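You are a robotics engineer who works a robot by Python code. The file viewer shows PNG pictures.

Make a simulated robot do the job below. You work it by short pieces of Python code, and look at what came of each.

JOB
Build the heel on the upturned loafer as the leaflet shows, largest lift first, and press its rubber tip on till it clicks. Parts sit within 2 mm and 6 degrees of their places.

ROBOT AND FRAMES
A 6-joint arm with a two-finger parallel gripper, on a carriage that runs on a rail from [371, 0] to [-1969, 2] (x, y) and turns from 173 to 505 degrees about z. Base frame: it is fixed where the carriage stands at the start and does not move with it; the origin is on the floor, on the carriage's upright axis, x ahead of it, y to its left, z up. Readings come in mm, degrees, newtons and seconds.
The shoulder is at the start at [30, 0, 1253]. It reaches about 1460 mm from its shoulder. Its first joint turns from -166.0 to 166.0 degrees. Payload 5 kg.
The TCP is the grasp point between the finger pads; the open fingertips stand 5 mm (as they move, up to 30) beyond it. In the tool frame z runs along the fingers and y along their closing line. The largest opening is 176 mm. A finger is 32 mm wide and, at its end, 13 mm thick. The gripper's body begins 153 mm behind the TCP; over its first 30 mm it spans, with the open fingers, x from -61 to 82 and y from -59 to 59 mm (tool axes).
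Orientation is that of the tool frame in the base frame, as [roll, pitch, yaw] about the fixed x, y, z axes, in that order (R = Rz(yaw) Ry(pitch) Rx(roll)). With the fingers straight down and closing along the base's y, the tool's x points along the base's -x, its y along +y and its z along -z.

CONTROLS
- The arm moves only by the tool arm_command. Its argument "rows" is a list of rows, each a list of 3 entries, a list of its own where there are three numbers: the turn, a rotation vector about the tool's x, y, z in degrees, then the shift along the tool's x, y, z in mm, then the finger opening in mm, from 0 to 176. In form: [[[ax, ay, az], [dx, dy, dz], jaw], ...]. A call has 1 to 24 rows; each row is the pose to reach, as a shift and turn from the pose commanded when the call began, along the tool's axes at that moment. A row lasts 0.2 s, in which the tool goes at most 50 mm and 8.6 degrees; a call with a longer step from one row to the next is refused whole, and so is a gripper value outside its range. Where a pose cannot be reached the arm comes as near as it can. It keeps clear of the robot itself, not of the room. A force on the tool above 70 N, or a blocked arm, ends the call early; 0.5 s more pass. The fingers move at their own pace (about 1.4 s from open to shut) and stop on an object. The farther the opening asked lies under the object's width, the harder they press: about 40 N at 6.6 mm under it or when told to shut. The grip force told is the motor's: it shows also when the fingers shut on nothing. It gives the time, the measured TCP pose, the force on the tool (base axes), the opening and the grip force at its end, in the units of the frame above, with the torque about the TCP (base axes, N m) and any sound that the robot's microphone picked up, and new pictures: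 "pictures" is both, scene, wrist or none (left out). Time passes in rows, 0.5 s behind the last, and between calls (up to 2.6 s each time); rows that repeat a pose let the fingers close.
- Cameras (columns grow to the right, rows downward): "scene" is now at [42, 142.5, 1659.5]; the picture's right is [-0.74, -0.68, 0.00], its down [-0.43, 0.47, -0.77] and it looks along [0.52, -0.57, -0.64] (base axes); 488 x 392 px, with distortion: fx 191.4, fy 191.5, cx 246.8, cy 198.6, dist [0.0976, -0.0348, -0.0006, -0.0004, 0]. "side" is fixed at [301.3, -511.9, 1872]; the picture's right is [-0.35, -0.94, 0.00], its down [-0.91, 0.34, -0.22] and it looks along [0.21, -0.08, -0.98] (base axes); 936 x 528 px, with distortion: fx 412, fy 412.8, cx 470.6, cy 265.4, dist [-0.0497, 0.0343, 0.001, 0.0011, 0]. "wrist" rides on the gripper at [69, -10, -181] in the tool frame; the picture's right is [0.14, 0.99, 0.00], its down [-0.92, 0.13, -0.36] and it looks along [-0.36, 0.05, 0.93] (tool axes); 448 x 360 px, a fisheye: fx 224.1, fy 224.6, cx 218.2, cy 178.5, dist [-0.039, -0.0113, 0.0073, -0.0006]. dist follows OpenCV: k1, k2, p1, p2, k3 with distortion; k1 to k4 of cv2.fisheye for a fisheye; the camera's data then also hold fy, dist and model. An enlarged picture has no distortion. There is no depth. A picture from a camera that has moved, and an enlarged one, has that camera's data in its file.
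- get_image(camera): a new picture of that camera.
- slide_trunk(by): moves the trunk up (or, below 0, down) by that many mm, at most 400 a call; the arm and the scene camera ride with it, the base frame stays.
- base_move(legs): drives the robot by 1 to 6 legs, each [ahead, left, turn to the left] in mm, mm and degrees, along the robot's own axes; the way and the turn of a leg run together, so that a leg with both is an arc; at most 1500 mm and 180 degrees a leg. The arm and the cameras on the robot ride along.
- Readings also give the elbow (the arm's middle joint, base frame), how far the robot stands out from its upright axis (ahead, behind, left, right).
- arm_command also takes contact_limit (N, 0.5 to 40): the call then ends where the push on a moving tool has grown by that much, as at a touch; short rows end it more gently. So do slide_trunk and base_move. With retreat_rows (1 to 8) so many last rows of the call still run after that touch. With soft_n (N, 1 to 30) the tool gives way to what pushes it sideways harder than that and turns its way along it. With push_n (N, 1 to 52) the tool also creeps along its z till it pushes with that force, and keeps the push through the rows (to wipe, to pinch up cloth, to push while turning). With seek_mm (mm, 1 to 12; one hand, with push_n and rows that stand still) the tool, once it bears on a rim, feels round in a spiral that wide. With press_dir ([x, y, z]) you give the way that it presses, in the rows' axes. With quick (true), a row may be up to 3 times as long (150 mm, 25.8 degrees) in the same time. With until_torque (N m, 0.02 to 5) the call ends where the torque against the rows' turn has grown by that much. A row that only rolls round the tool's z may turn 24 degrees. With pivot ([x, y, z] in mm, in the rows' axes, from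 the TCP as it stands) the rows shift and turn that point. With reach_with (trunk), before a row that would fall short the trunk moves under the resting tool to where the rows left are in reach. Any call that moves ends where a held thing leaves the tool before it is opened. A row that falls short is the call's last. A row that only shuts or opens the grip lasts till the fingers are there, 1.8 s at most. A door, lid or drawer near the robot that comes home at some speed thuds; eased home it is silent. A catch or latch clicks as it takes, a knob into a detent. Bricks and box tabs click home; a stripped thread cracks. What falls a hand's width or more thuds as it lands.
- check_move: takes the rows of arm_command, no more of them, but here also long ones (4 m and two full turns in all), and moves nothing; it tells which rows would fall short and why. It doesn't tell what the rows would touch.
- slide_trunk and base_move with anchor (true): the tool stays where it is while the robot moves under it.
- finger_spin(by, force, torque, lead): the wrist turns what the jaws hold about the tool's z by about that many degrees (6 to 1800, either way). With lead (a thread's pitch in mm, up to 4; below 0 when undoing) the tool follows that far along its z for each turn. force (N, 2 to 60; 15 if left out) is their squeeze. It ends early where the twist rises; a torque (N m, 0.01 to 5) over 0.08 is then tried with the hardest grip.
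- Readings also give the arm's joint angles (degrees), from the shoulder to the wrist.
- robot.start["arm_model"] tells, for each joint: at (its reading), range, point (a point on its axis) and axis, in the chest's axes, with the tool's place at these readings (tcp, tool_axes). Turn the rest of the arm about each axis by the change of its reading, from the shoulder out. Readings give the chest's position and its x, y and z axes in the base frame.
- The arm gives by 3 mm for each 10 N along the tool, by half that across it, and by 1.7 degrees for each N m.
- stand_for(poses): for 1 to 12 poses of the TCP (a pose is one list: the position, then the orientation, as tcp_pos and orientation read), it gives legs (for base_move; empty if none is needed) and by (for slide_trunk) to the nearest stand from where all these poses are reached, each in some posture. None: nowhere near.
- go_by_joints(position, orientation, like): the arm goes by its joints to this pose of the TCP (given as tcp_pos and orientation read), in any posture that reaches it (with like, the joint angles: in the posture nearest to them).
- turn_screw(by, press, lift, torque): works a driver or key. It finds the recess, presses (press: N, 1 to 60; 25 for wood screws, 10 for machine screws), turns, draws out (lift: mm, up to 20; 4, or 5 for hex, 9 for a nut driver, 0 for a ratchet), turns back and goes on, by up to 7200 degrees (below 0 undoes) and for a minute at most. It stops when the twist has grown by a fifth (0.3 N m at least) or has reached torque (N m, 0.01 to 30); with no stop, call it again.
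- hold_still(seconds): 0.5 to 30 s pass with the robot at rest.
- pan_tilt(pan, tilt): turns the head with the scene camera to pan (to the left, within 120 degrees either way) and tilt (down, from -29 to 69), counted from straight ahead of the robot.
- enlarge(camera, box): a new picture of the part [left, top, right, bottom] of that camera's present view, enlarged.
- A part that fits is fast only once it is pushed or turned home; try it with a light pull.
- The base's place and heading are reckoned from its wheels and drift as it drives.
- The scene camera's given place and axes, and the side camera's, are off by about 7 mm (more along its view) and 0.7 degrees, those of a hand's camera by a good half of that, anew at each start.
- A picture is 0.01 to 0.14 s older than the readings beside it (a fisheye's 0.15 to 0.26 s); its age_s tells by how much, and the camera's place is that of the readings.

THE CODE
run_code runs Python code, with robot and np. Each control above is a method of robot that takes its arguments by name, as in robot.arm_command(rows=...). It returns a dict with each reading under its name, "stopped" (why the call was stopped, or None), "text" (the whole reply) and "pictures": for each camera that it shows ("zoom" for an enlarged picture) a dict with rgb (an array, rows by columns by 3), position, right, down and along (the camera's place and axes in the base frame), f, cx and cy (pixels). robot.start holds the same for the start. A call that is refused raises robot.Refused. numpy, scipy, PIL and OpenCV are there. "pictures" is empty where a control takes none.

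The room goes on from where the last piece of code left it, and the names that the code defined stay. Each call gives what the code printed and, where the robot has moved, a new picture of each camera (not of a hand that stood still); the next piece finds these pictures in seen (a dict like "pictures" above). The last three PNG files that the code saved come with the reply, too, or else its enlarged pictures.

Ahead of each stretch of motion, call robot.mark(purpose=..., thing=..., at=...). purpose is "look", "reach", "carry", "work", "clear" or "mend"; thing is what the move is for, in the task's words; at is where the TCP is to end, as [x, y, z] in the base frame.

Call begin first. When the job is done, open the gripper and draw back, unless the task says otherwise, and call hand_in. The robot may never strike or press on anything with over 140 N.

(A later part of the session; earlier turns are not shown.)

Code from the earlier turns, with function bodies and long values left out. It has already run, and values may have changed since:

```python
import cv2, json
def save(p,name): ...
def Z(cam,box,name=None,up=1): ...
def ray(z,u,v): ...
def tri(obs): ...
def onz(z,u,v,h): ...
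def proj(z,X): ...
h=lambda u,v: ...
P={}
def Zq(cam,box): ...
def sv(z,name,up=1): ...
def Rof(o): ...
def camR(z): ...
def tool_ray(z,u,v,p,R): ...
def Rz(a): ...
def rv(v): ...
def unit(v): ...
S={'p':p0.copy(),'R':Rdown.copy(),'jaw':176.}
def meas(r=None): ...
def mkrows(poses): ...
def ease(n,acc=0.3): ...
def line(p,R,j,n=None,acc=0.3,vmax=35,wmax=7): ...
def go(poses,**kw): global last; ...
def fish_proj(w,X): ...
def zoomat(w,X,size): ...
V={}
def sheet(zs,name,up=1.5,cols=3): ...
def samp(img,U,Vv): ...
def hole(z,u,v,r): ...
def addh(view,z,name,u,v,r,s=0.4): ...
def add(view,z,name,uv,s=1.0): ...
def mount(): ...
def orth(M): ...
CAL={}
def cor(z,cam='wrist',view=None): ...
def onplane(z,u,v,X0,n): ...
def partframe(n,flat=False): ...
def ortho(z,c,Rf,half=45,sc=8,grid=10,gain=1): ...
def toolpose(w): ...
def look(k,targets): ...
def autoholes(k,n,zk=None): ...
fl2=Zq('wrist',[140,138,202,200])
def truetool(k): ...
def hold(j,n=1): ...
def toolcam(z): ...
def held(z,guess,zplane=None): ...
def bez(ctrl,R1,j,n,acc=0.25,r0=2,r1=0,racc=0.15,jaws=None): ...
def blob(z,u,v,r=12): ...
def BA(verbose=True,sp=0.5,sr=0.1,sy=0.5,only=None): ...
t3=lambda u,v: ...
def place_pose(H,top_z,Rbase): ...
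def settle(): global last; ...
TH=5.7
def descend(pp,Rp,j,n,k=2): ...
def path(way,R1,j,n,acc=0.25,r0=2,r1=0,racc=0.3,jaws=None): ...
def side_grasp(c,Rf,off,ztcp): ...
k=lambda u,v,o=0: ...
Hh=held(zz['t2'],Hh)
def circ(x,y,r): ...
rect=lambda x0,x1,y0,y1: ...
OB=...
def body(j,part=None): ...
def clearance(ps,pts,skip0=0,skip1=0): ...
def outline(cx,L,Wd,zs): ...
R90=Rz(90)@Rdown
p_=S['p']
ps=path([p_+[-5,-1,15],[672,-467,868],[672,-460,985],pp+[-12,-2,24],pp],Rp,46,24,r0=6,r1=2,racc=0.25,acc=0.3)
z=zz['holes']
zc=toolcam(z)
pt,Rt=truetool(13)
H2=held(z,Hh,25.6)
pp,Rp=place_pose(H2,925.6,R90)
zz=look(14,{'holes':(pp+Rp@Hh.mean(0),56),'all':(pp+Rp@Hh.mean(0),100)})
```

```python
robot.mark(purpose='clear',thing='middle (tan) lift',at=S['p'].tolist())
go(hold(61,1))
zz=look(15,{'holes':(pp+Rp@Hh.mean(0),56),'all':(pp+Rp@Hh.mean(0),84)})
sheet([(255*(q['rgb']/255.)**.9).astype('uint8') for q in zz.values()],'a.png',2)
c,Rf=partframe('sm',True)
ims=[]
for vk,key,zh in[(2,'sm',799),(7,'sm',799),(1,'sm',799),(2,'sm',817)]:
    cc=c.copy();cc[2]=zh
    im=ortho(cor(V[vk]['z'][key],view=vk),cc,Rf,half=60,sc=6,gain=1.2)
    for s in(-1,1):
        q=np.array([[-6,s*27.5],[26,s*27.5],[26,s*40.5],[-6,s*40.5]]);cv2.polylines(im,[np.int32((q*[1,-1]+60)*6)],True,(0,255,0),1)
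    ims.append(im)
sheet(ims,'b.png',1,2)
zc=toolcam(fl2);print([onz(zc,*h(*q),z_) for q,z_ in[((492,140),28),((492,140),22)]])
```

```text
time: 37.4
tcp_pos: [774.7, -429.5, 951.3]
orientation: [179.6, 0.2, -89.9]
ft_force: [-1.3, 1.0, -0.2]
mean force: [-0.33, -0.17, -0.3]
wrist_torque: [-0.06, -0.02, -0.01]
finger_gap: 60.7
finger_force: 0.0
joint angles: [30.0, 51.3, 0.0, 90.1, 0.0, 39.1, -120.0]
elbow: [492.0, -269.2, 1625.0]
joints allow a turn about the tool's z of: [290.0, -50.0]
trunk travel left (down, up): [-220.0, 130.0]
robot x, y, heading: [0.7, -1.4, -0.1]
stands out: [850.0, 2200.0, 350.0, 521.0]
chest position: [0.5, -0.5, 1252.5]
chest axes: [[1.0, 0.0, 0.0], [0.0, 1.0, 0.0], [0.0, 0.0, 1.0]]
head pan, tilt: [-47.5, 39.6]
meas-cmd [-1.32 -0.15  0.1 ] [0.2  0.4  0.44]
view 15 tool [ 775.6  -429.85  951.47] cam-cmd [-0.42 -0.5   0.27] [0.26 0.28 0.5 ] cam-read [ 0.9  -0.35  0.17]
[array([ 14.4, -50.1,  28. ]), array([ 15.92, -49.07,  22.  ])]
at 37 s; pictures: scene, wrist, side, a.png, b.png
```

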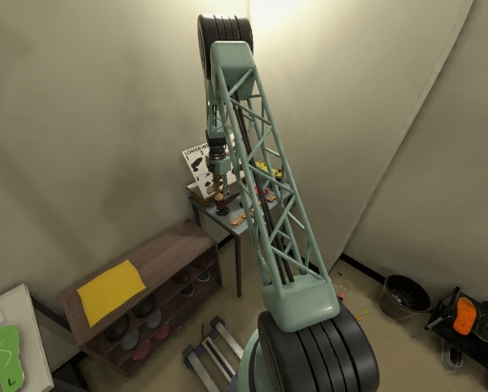

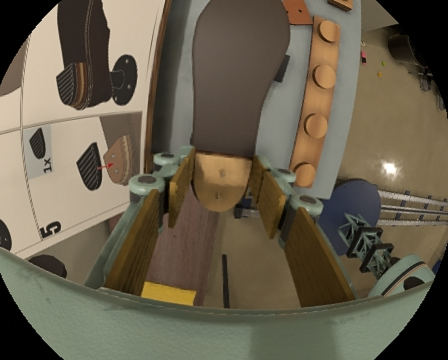

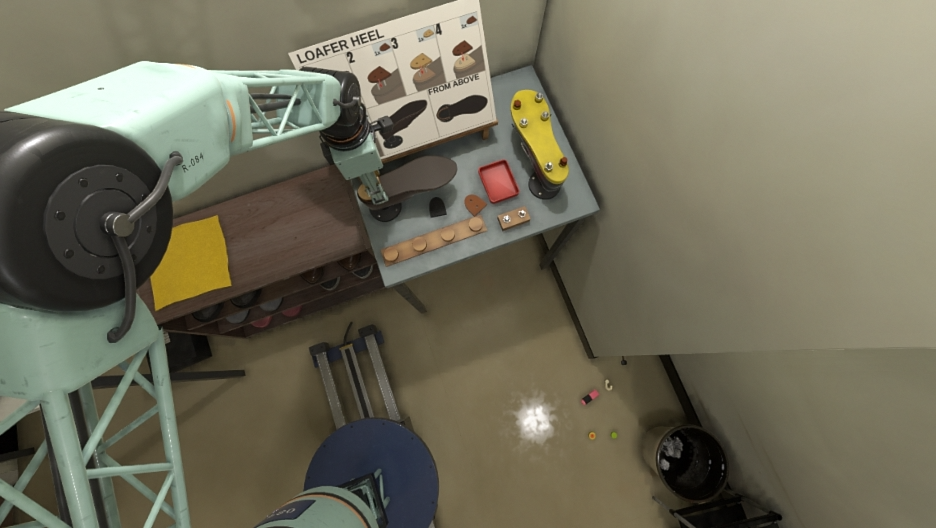

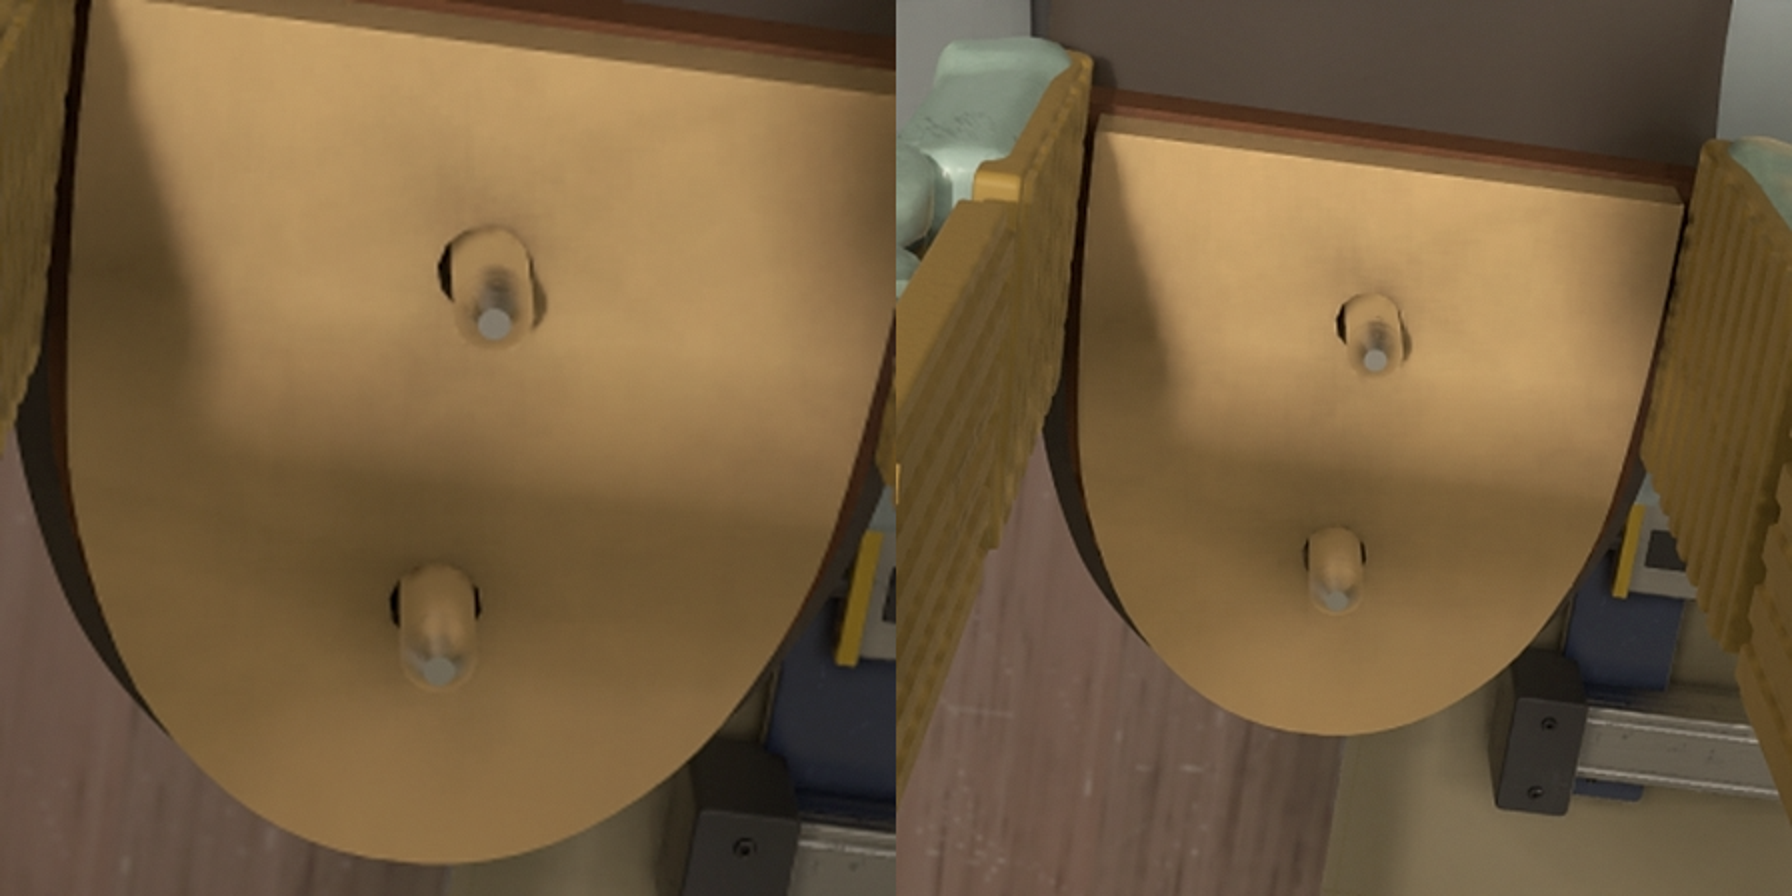

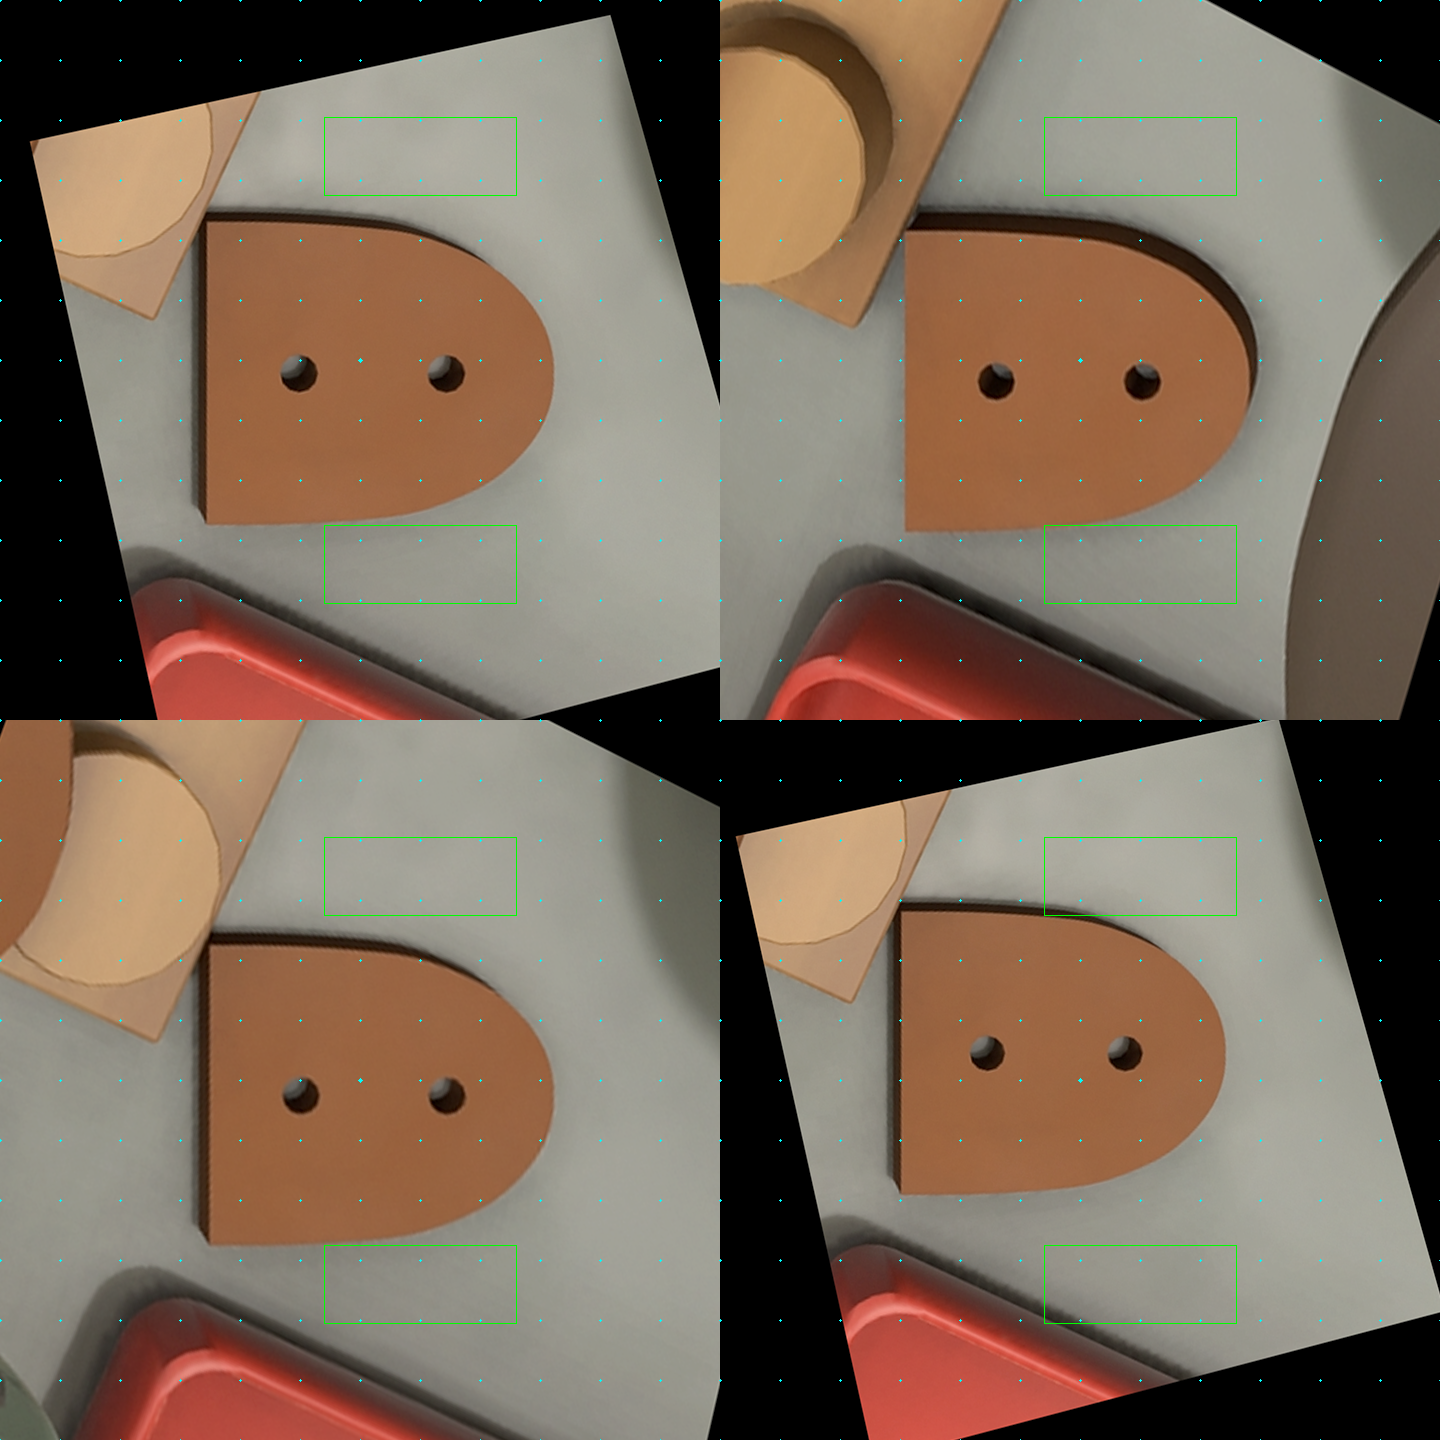

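```python
add(15,zz['holes'],'p2t',h(493.5,323.5),0.5);add(15,zz['holes'],'p1t',h(438.5,670.5),0.5)
BA(only='p')
zc=cor(zz['all'],view=15)
TANC=[onz(zc,*h(1097-896,130),925.2),onz(zc,*h(1681-896,206),925.2)];print(TANC,np.linalg.norm(TANC[0]-TANC[1]))
S['p'],S['R']=truetool(15)
c,Rf=partframe('sm',True);TAB=P['tan_b2'][2]
pg,Rg=side_grasp(c,Rf,7.5,TAB+30.8);ph=pg+[0,0,30]
OB['stack']=(OB['stack'][0],900,926)
p_=S['p']
ps=path([[p_[0],p_[1],992],[pg[0]+5,pg[1]+30,1000],[pg[0],pg[1],920],ph],Rg,55,18,r0=3,r1=4,jaws=[61]*6+[55]*12)
print(np.array([q[0] for q in ps]));clearance(ps,body(58),1,0)
ck=robot.check_move(rows=mkrows(ps))['text'];print(ck)
```

```text
cost 50.623418133926215
wrist [-4.91  0.55  3.59  0.01  0.22 -0.03] [0.24 0.53 1.33 0.07 0.06 0.07]
0 [-0.   -0.31  0.14] [-0.05 -0.02  0.01]
1 [ 0.31  0.25 -0.12] [ 0.05 -0.02 -0.17]
2 [-0.5   0.19  0.24] [-0.01  0.06  0.2 ]
3 [0.04 0.51 0.29] [ 0.1  -0.01 -0.02]
5 [-0.58  0.52 -0.1 ] [ 0.06  0.08 -0.81]
6 [-0.03 -0.03  0.33] [-0.04  0.05  0.02]
7 [ 0.03 -0.16 -0.27] [-0.05 -0.12 -0.05]
10 [-0.07 -0.21 -0.52] [-0.05  0.01 -0.04]
13 [ 0.4  -0.02  0.11] [-0.02 -0.06 -0.04]
15 [ 0.22  0.56 -0.05] [ 0.08 -0.06 -0.17]
p1b [ 776.   -400.65  913.97] [0.35 0.31 1.43]
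p1t [ 776.   -400.64  936.7 ] [0.34 0.3  1.4 ]
p2b [ 775.99 -424.63  913.97] [0.34 0.31 1.43]
p2t [ 775.99 -424.63  936.69] [0.32 0.3  1.4 ]
{72.1: (28.61, 1.29), 84: (27.48, 1.28), 175.8: (3.62, 1.25)} 15.718560848270975 0.1975189641586707
rms 0.5471976436946032
out 2 blk_c2 [2.95 0.94]
[array([ 803.11, -438.87,  925.2 ]), array([ 749.42, -439.07,  925.2 ])] 53.68936665767513
len 354 max step 24.0 7.5
[[ 776.13 -429.28  955.66]
 [ 774.75 -433.21  966.78]
 [ 770.27 -445.94  978.98]
 [ 763.37 -465.54  987.47]
 [ 755.59 -487.63  992.42]
 [ 747.69 -510.08  995.05]
 [ 739.75 -532.65  996.23]
 [ 731.86 -555.26  996.14]
 [ 724.1  -577.84  994.3 ]
 [ 716.64 -600.11  989.71]
 [ 709.98 -621.04  980.35]
 [ 705.73 -636.58  963.06]
 [ 704.46 -644.04  940.36]
 [ 703.66 -648.84  916.91]
 [ 703.22 -651.5   894.57]
 [ 703.04 -652.6   876.26]
 [ 702.99 -652.86  864.28]
 [ 702.99 -652.88  860.12]]
{'loafer': (15.1, 1), 'stack': (3.2, 1), 'pins': (23.3, 2), 'tray': (12.2, 17)}
every row is in reach
at 37 s; pictures: scene, wrist, side
```

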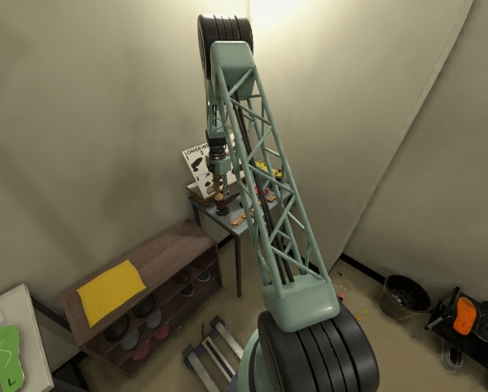

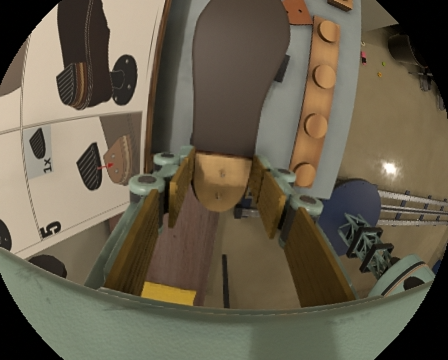

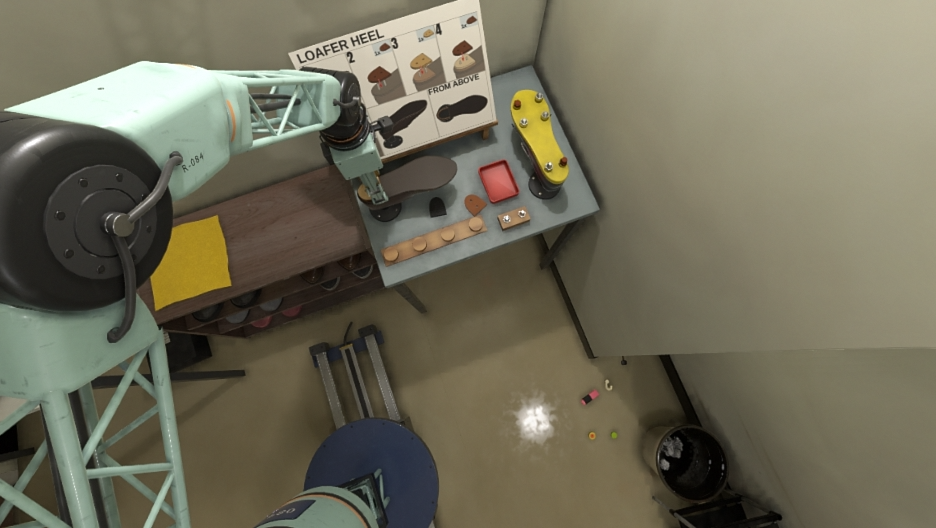

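```python
robot.mark(purpose='reach',thing='smallest lift',at=pg.tolist())
go(ps);settle()
zz=look(16,{'sm':(c,84),'blk':([723,-557,806],64),'wide':(c,150)})
autoholes(16,'sm')
sheet(list(zz.values()),'a.png',1.3)
BA(only='sm')
sv(Zq('side',[440,150,540,230]),'c.png',1)
```

```text
time: 41.5
tcp_pos: [700.5, -655.6, 861.7]
orientation: [-180.0, -0.3, -155.4]
ft_force: [0.5, 0.8, 0.0]
wrist_torque: [-0.04, 0.0, 0.0]
finger_gap: 54.8
finger_force: 0.0
joint angles: [44.2, 61.9, 0.0, 77.0, -0.5, 41.2, -68.4]
elbow: [458.0, -412.7, 1517.3]
joints allow a turn about the tool's z of: [240.0, -100.0]
trunk travel left (down, up): [-220.0, 130.0]
robot x, y, heading: [0.7, -1.4, -0.1]
stands out: [775.0, 2200.0, 350.0, 725.0]
chest position: [0.4, -0.4, 1252.5]
chest axes: [[1.0, 0.0, 0.0001], [0.0, 1.0, -0.0001], [-0.0001, 0.0001, 1.0]]
head pan, tilt: [-47.5, 39.6]
meas-cmd [-2.49 -2.72  1.58] [-0.13  0.27 -0.22]
F [0.61, 0.26, -0.31] T [0.01, -0.04, -0.01] gap 54.8 0.0 []
view 16 tool [ 700.14 -652.88  860.71] cam-cmd [-2.85  0.    0.59] [-0.31  0.18 -0.29] cam-read [-0.36  2.82 -0.49]
pred 214.5 285.0 16 sm_h1 219.8 278.1 [26.98 27.93]
pred 230.5 175.2 16 sm_h2 236.4 168.1 [28.6  29.08]
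cost 52.972149557165956
wrist [-4.92  0.76  3.24  0.02  0.23 -0.02] [0.24 0.54 1.36 0.07 0.06 0.07]
0 [-0.05 -0.21  0.13] [-0.02 -0.01 -0.  ]
1 [ 0.22  0.3  -0.08] [ 0.07  0.01 -0.2 ]
2 [-0.57  0.2   0.23] [0.02 0.08 0.17]
3 [-0.07  0.58  0.27] [ 0.12  0.01 -0.04]
5 [-0.65  0.59 -0.1 ] [ 0.06  0.09 -0.86]
6 [-0.1   0.04  0.34] [-0.03  0.07 -0.03]
7 [-0.03 -0.13 -0.29] [-0.05 -0.1  -0.1 ]
10 [-0.21 -0.11 -0.49] [-0.04  0.04 -0.09]
13 [ 0.26 -0.08  0.05] [-0.02 -0.05 -0.1 ]
15 [ 0.11  0.5  -0.05] [ 0.07 -0.05 -0.21]
16 [ 0.91 -0.16 -0.01] [-0.01 -0.15  0.09]
sm_c1 [ 661.31 -644.83  805.45] [0.41 0.33 1.47]
sm_c2 [ 681.67 -689.45  805.44] [0.46 0.37 1.47]
sm_h1 [ 706.68 -650.95  805.5 ] [0.41 0.31 1.46]
sm_h2 [ 684.89 -660.99  805.47] [0.41 0.31 1.47]
{72.1: (28.13, 1.32), 84: (27.01, 1.31), 175.8: (3.19, 1.28)} 15.712140821702794 0.18325990383188467
rms 0.5412636382552003
out 2 blk_c2 [2.92 0.94]
at 42 s; pictures: scene, wrist, side, a.png, c.png
```

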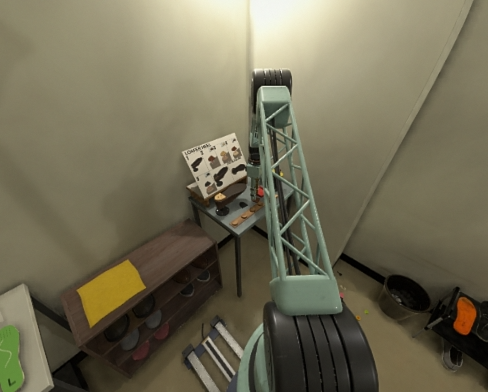

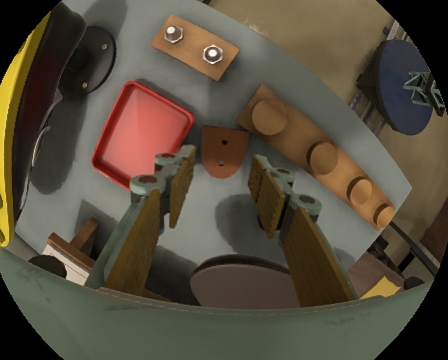

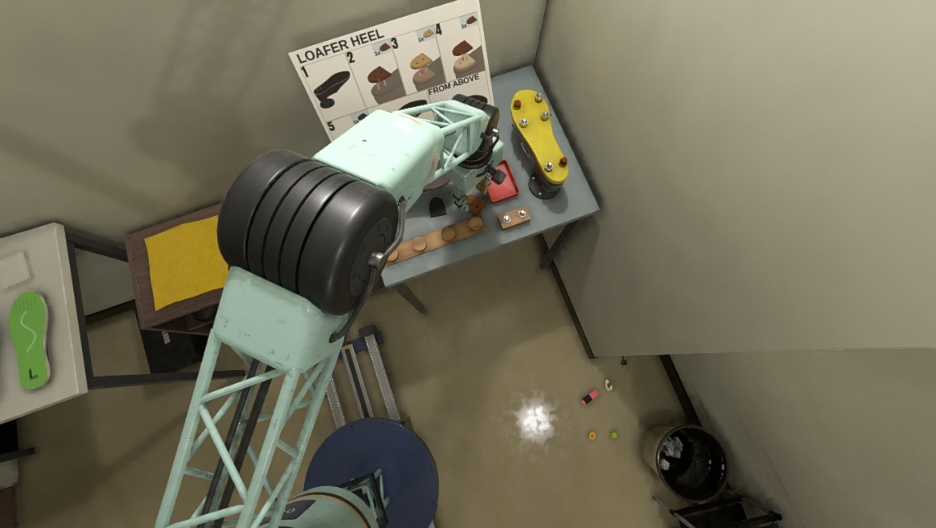

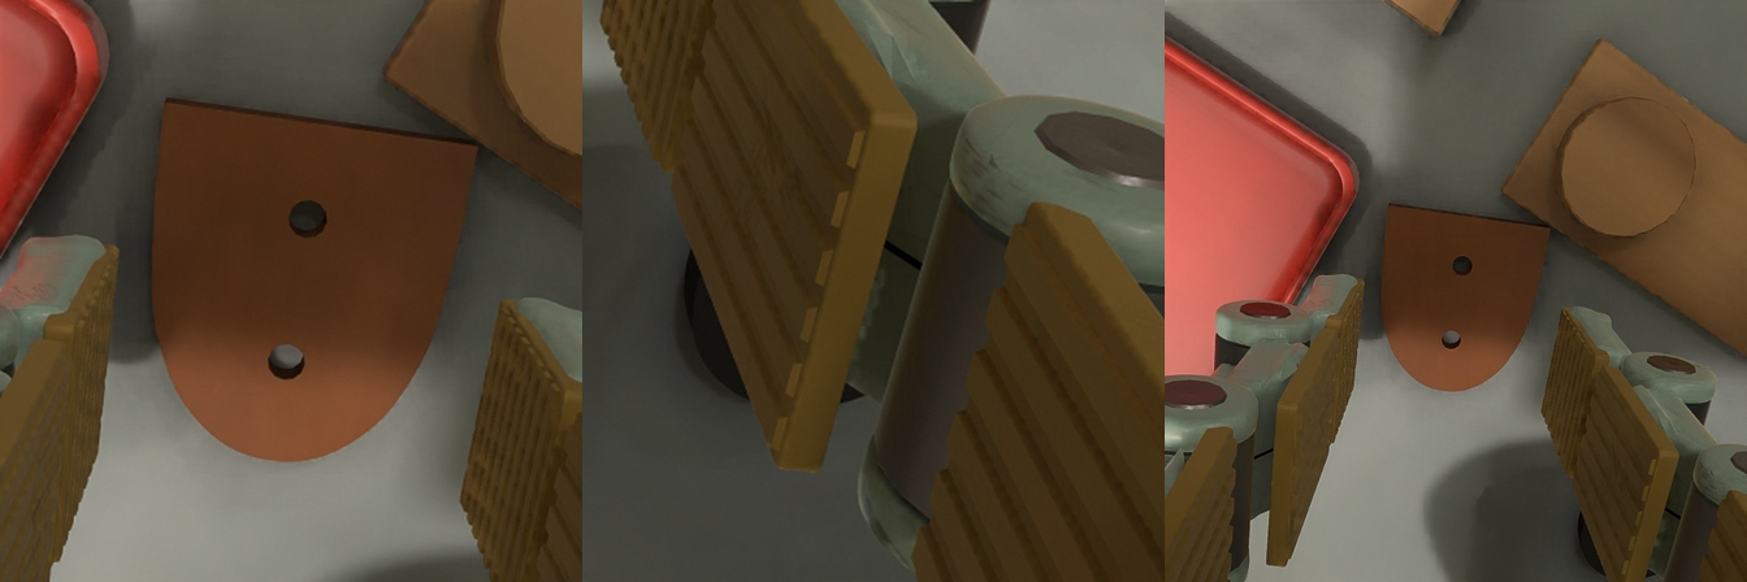

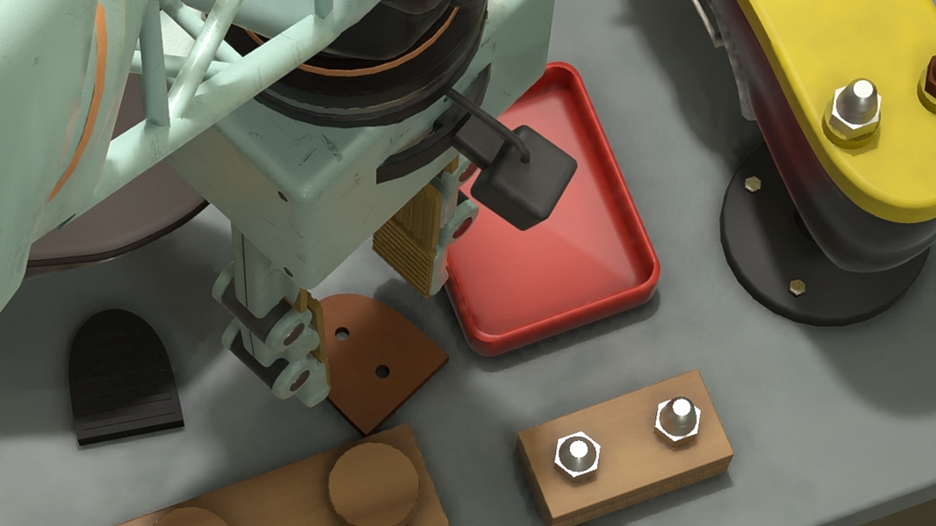

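```python
c,Rf=partframe('sm',True);TAB=P['tan_b2'][2]
S['p'],S['R']=truetool(16)
pg,Rg=side_grasp(c,Rf,7.5,TAB+CAL['zt'][72.1]+2.0);pg+=Rf[:,1]*0.4;print(pg,pg-S['p'])
robot.mark(purpose='reach',thing='smallest lift',at=pg.tolist())
r=go(descend(pg,Rg,55,8,2),contact_limit=4)
settle()
zz=look(17,{'sm':(c,100),'t2':(c,70)})
sv(zz['sm'],'a.png',2)
Hh=held(zz['t2'],np.array([[-4.5,0,25],[19.5,0,25]]))
```

```text
[ 702.43 -652.47  829.83] [  0.98   0.52 -31.01]
time: 43.9
tcp_pos: [700.4, -653.9, 830.8]
orientation: [179.9, 0.1, -155.3]
ft_force: [0.6, 1.0, 1.0]
wrist_torque: [-0.04, 0.02, -0.01]
finger_gap: 54.8
finger_force: 0.1
joint angles: [44.3, 63.9, 0.0, 76.5, 0.3, 39.6, -69.0]
elbow: [462.2, -421.6, 1496.3]
joints allow a turn about the tool's z of: [240.0, -100.0]
trunk travel left (down, up): [-220.0, 130.0]
robot x, y, heading: [0.7, -1.4, -0.1]
stands out: [774.0, 2200.0, 350.0, 726.0]
chest position: [0.5, -0.6, 1252.4]
chest axes: [[1.0, 0.0, 0.0], [0.0, 1.0, 0.0], [0.0, 0.0, 1.0]]
head pan, tilt: [-47.5, 39.6]
meas-cmd [-2.03 -1.43  0.97] [ 0.13 -0.05 -0.05]
F [-0.13, -0.39, 0.2] T [0.02, 0.02, 0.02] gap 54.8 0.1 []
view 17 tool [ 702.06 -653.49  830.28] cam-cmd [-0.37 -1.03  0.45] [-0.02 -0.19 -0.16] cam-read [-0.04  1.01  0.98]
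hole 203.78 294.27 [36.92 38.91]
hole 226.77 143.39 [39.38 40.56]
z by spacing 24.98 centre [ 7.82 -0.88 24.98] angle 179.87
at 44 s; pictures: scene, wrist, side, a.png
```

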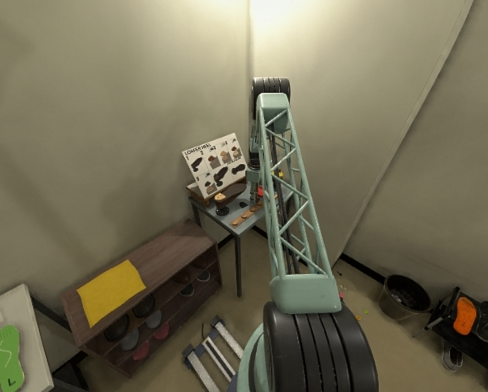

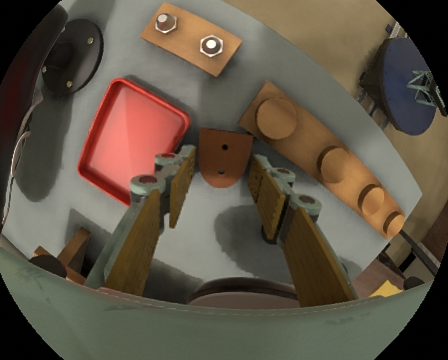

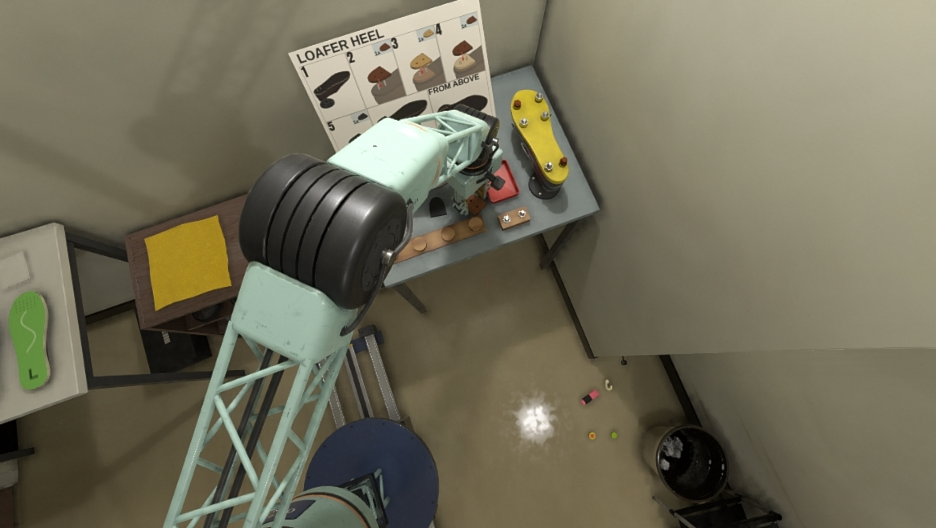

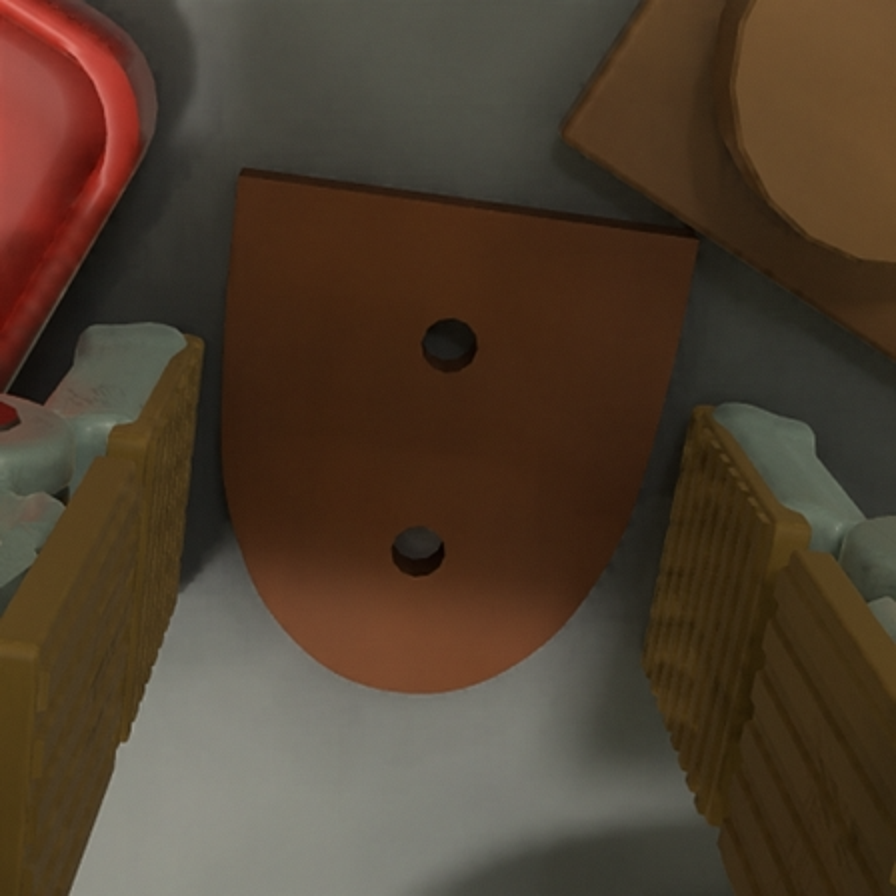

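```python
q=S['p']+S['R']@[0,-0.8,0]
go([(q,S['R'],41),(q,S['R'],41)])
zz=look(18,{'sm':(c,100),'t2':(c,70)})
sv(zz['sm'],'a.png',2)
Hh=held(zz['t2'],Hh+[0,.8,0])
```

```text
time: 45.5
tcp_pos: [702.9, -654.0, 829.9]
orientation: [179.9, 0.1, -155.3]
ft_force: [0.6, 0.0, 0.4]
wrist_torque: [0.0, 0.01, 0.01]
finger_gap: 48.4
finger_force: 39.0
joint angles: [44.2, 64.1, 0.0, 76.3, 0.2, 39.7, -69.0]
elbow: [461.8, -420.7, 1495.6]
joints allow a turn about the tool's z of: [240.0, -100.0]
trunk travel left (down, up): [-220.0, 130.0]
robot x, y, heading: [0.7, -1.4, -0.1]
stands out: [775.0, 2200.0, 350.0, 727.0]
chest position: [0.5, -0.5, 1252.4]
chest axes: [[1.0, 0.0, 0.0], [0.0, 1.0, 0.0], [0.0, 0.0, 1.0]]
head pan, tilt: [-47.5, 39.6]
meas-cmd [ 0.13 -0.81  0.07] [ 0.13 -0.05 -0.05]
view 18 tool [ 702.57 -654.49  830.53] cam-cmd [-0.19 -1.29  0.7 ] [ 0.04 -0.2  -0.13] cam-read [-0.33 -0.49  0.63]
hole 199.72 297.1 [37.02 39.04]
hole 223.71 145.84 [39.53 40.73]
z by spacing 24.03 centre [ 7.77 -0.28 24.03] angle -179.86
at 46 s; pictures: scene, wrist, side, a.png
```

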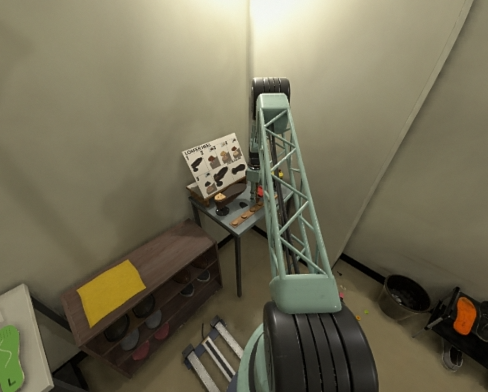

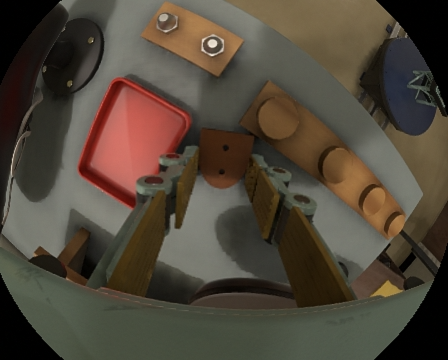

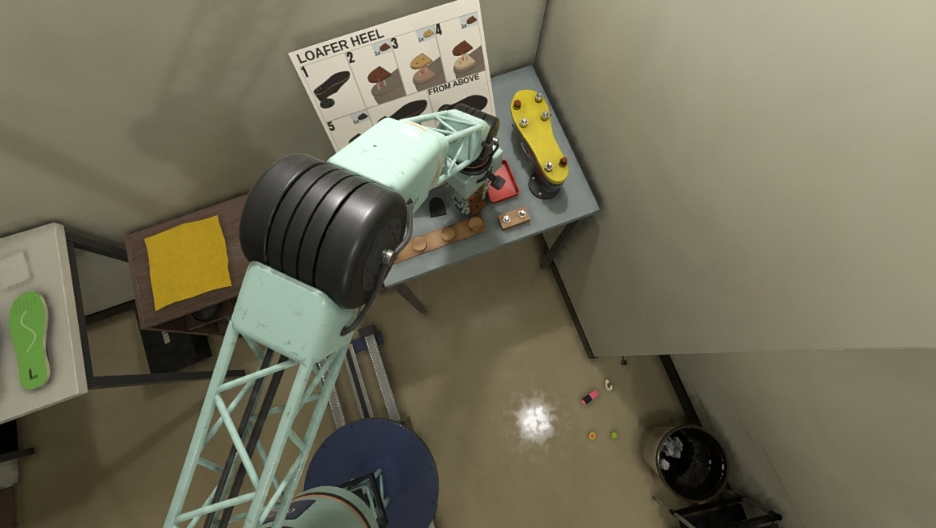

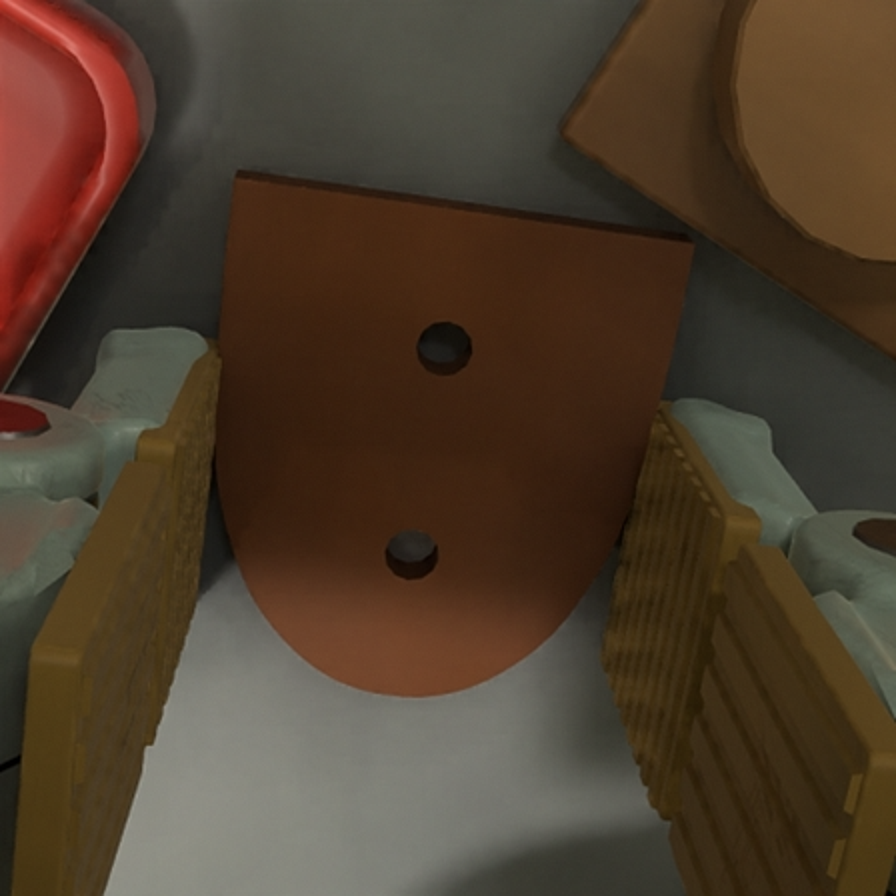

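```python
Hh=held(zz['t2'],Hh,24.6)
S['p'],S['R']=toolpose(V[18]['w'])
pp,Rp=place_pose(Hh,P['p1t'][2]+TH+3,R90);print(pp)
p_=S['p']
ps=path([p_+[0,0,70],[p_[0]-2,p_[1]+10,995],pp+[-8,-25,30],pp],Rp,41,20,r0=5,r1=2,racc=0.3,acc=0.3)
clearance(ps,body(48,outline(7.8,29.6,49,(24.6,30.3))),2,2)
ck=robot.check_move(rows=mkrows(ps))['text'];print(ck);print(np.array([q[0] for q in ps]))
```

```text
hole 199.73 297.11 [37.03 39.05]
hole 223.73 145.84 [39.53 40.69]
z by spacing 24.01 centre [ 7.6  -0.24 24.6 ] angle -179.85
[ 775.66 -405.07  970.35]
len 399 max step 25.5 6.4
{'stack': (22.4, 17), 'pins': (12.9, 17), 'board': (15.6, 2), 'tray': (4.4, 2), 'post3': (9.3, 2)}
every row is in reach
[[ 702.57 -654.48  833.86]
 [ 702.57 -654.44  843.62]
 [ 702.53 -654.26  859.14]
 [ 702.44 -653.8   879.37]
 [ 702.25 -652.86  902.91]
 [ 701.93 -651.27  928.14]
 [ 701.58 -648.47  953.46]
 [ 704.73 -634.86  974.25]
 [ 710.86 -613.3   986.16]
 [ 717.92 -589.69  992.61]
 [ 725.33 -565.53  996.03]
 [ 732.88 -541.23  997.56]
 [ 740.5  -516.89  997.88]
 [ 748.11 -492.57  997.19]
 [ 755.65 -468.53  995.1 ]
 [ 762.61 -446.36  991.25]
 [ 768.44 -427.86  985.57]
 [ 772.63 -414.59  978.73]
 [ 774.96 -407.26  972.76]
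 [ 775.66 -405.07  970.35]]
at 46 s; pictures: scene, wrist, side
```

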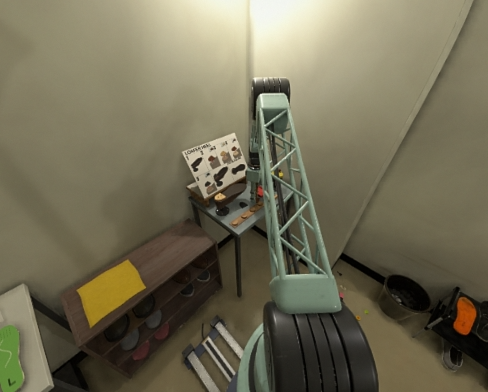

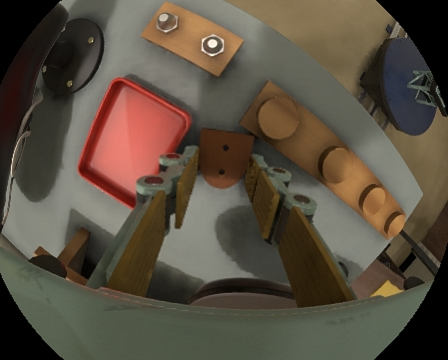

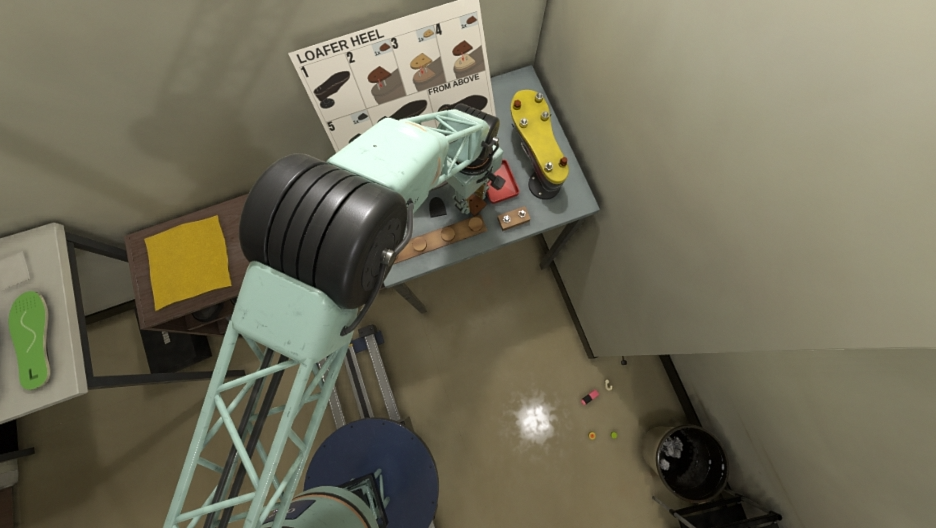

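```python
robot.mark(purpose='carry',thing='smallest lift',at=[pp[0],pp[1],956])
go(ps);settle()
zz=look(19,{'holes':(pp+Rp@Hh.mean(0),56),'all':(pp+Rp@Hh.mean(0),100),'blk':([703,-557,806],60)})
sv((255*(zz['holes']['rgb']/255.)**.7),'a.png',2)
sheet([zz['all'],zz['blk']],'b.png',2)
pt,Rt=toolpose(V[19]['w']);print([Rt.T@(P[n]-pt) for n in('p1t','p2t')],Hh)
H2=held(zz['holes'],Hh)
```

```text
time: 49.9
tcp_pos: [775.1, -405.3, 969.7]
orientation: [179.7, -0.1, -89.7]
ft_force: [0.2, -0.1, 0.6]
wrist_torque: [-0.03, 0.0, -0.01]
finger_gap: 48.4
finger_force: 38.1
joint angles: [28.4, 49.2, 0.0, 92.3, -0.3, 38.8, -118.3]
elbow: [486.6, -247.0, 1643.2]
joints allow a turn about the tool's z of: [290.0, -50.0]
trunk travel left (down, up): [-220.0, 130.0]
robot x, y, heading: [0.7, -1.4, -0.1]
stands out: [849.0, 2200.0, 350.0, 494.0]
chest position: [0.5, -0.4, 1252.4]
chest axes: [[1.0, 0.0, 0.0], [0.0, 1.0, -0.0001], [0.0, 0.0001, 1.0]]
head pan, tilt: [-47.5, 39.6]
meas-cmd [-0.56 -0.23 -0.65] [-0.1   0.3   0.22]
F [-0.04, 0.25, 0.35] T [-0.04, 0.0, 0.03] gap 48.4 38.6 []
view 19 tool [ 775.78 -404.78  970.45] cam-cmd [0.12 0.29 0.11] [-0.06  0.15  0.1 ] cam-read [0.78 0.92 0.65]
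[array([-4.14, -0.25, 33.4 ]), array([19.86, -0.15, 33.43])] [[-4.43 -0.27 24.6 ]
 [19.64 -0.21 24.6 ]]
hole 207.43 318.16 [43.66 47.17]
hole 236.22 136.46 [47.69 49.15]
z by spacing 24.23 centre [ 7.75 -0.29 24.23] angle -179.86
at 50 s; pictures: scene, wrist, side, a.png, b.png
```

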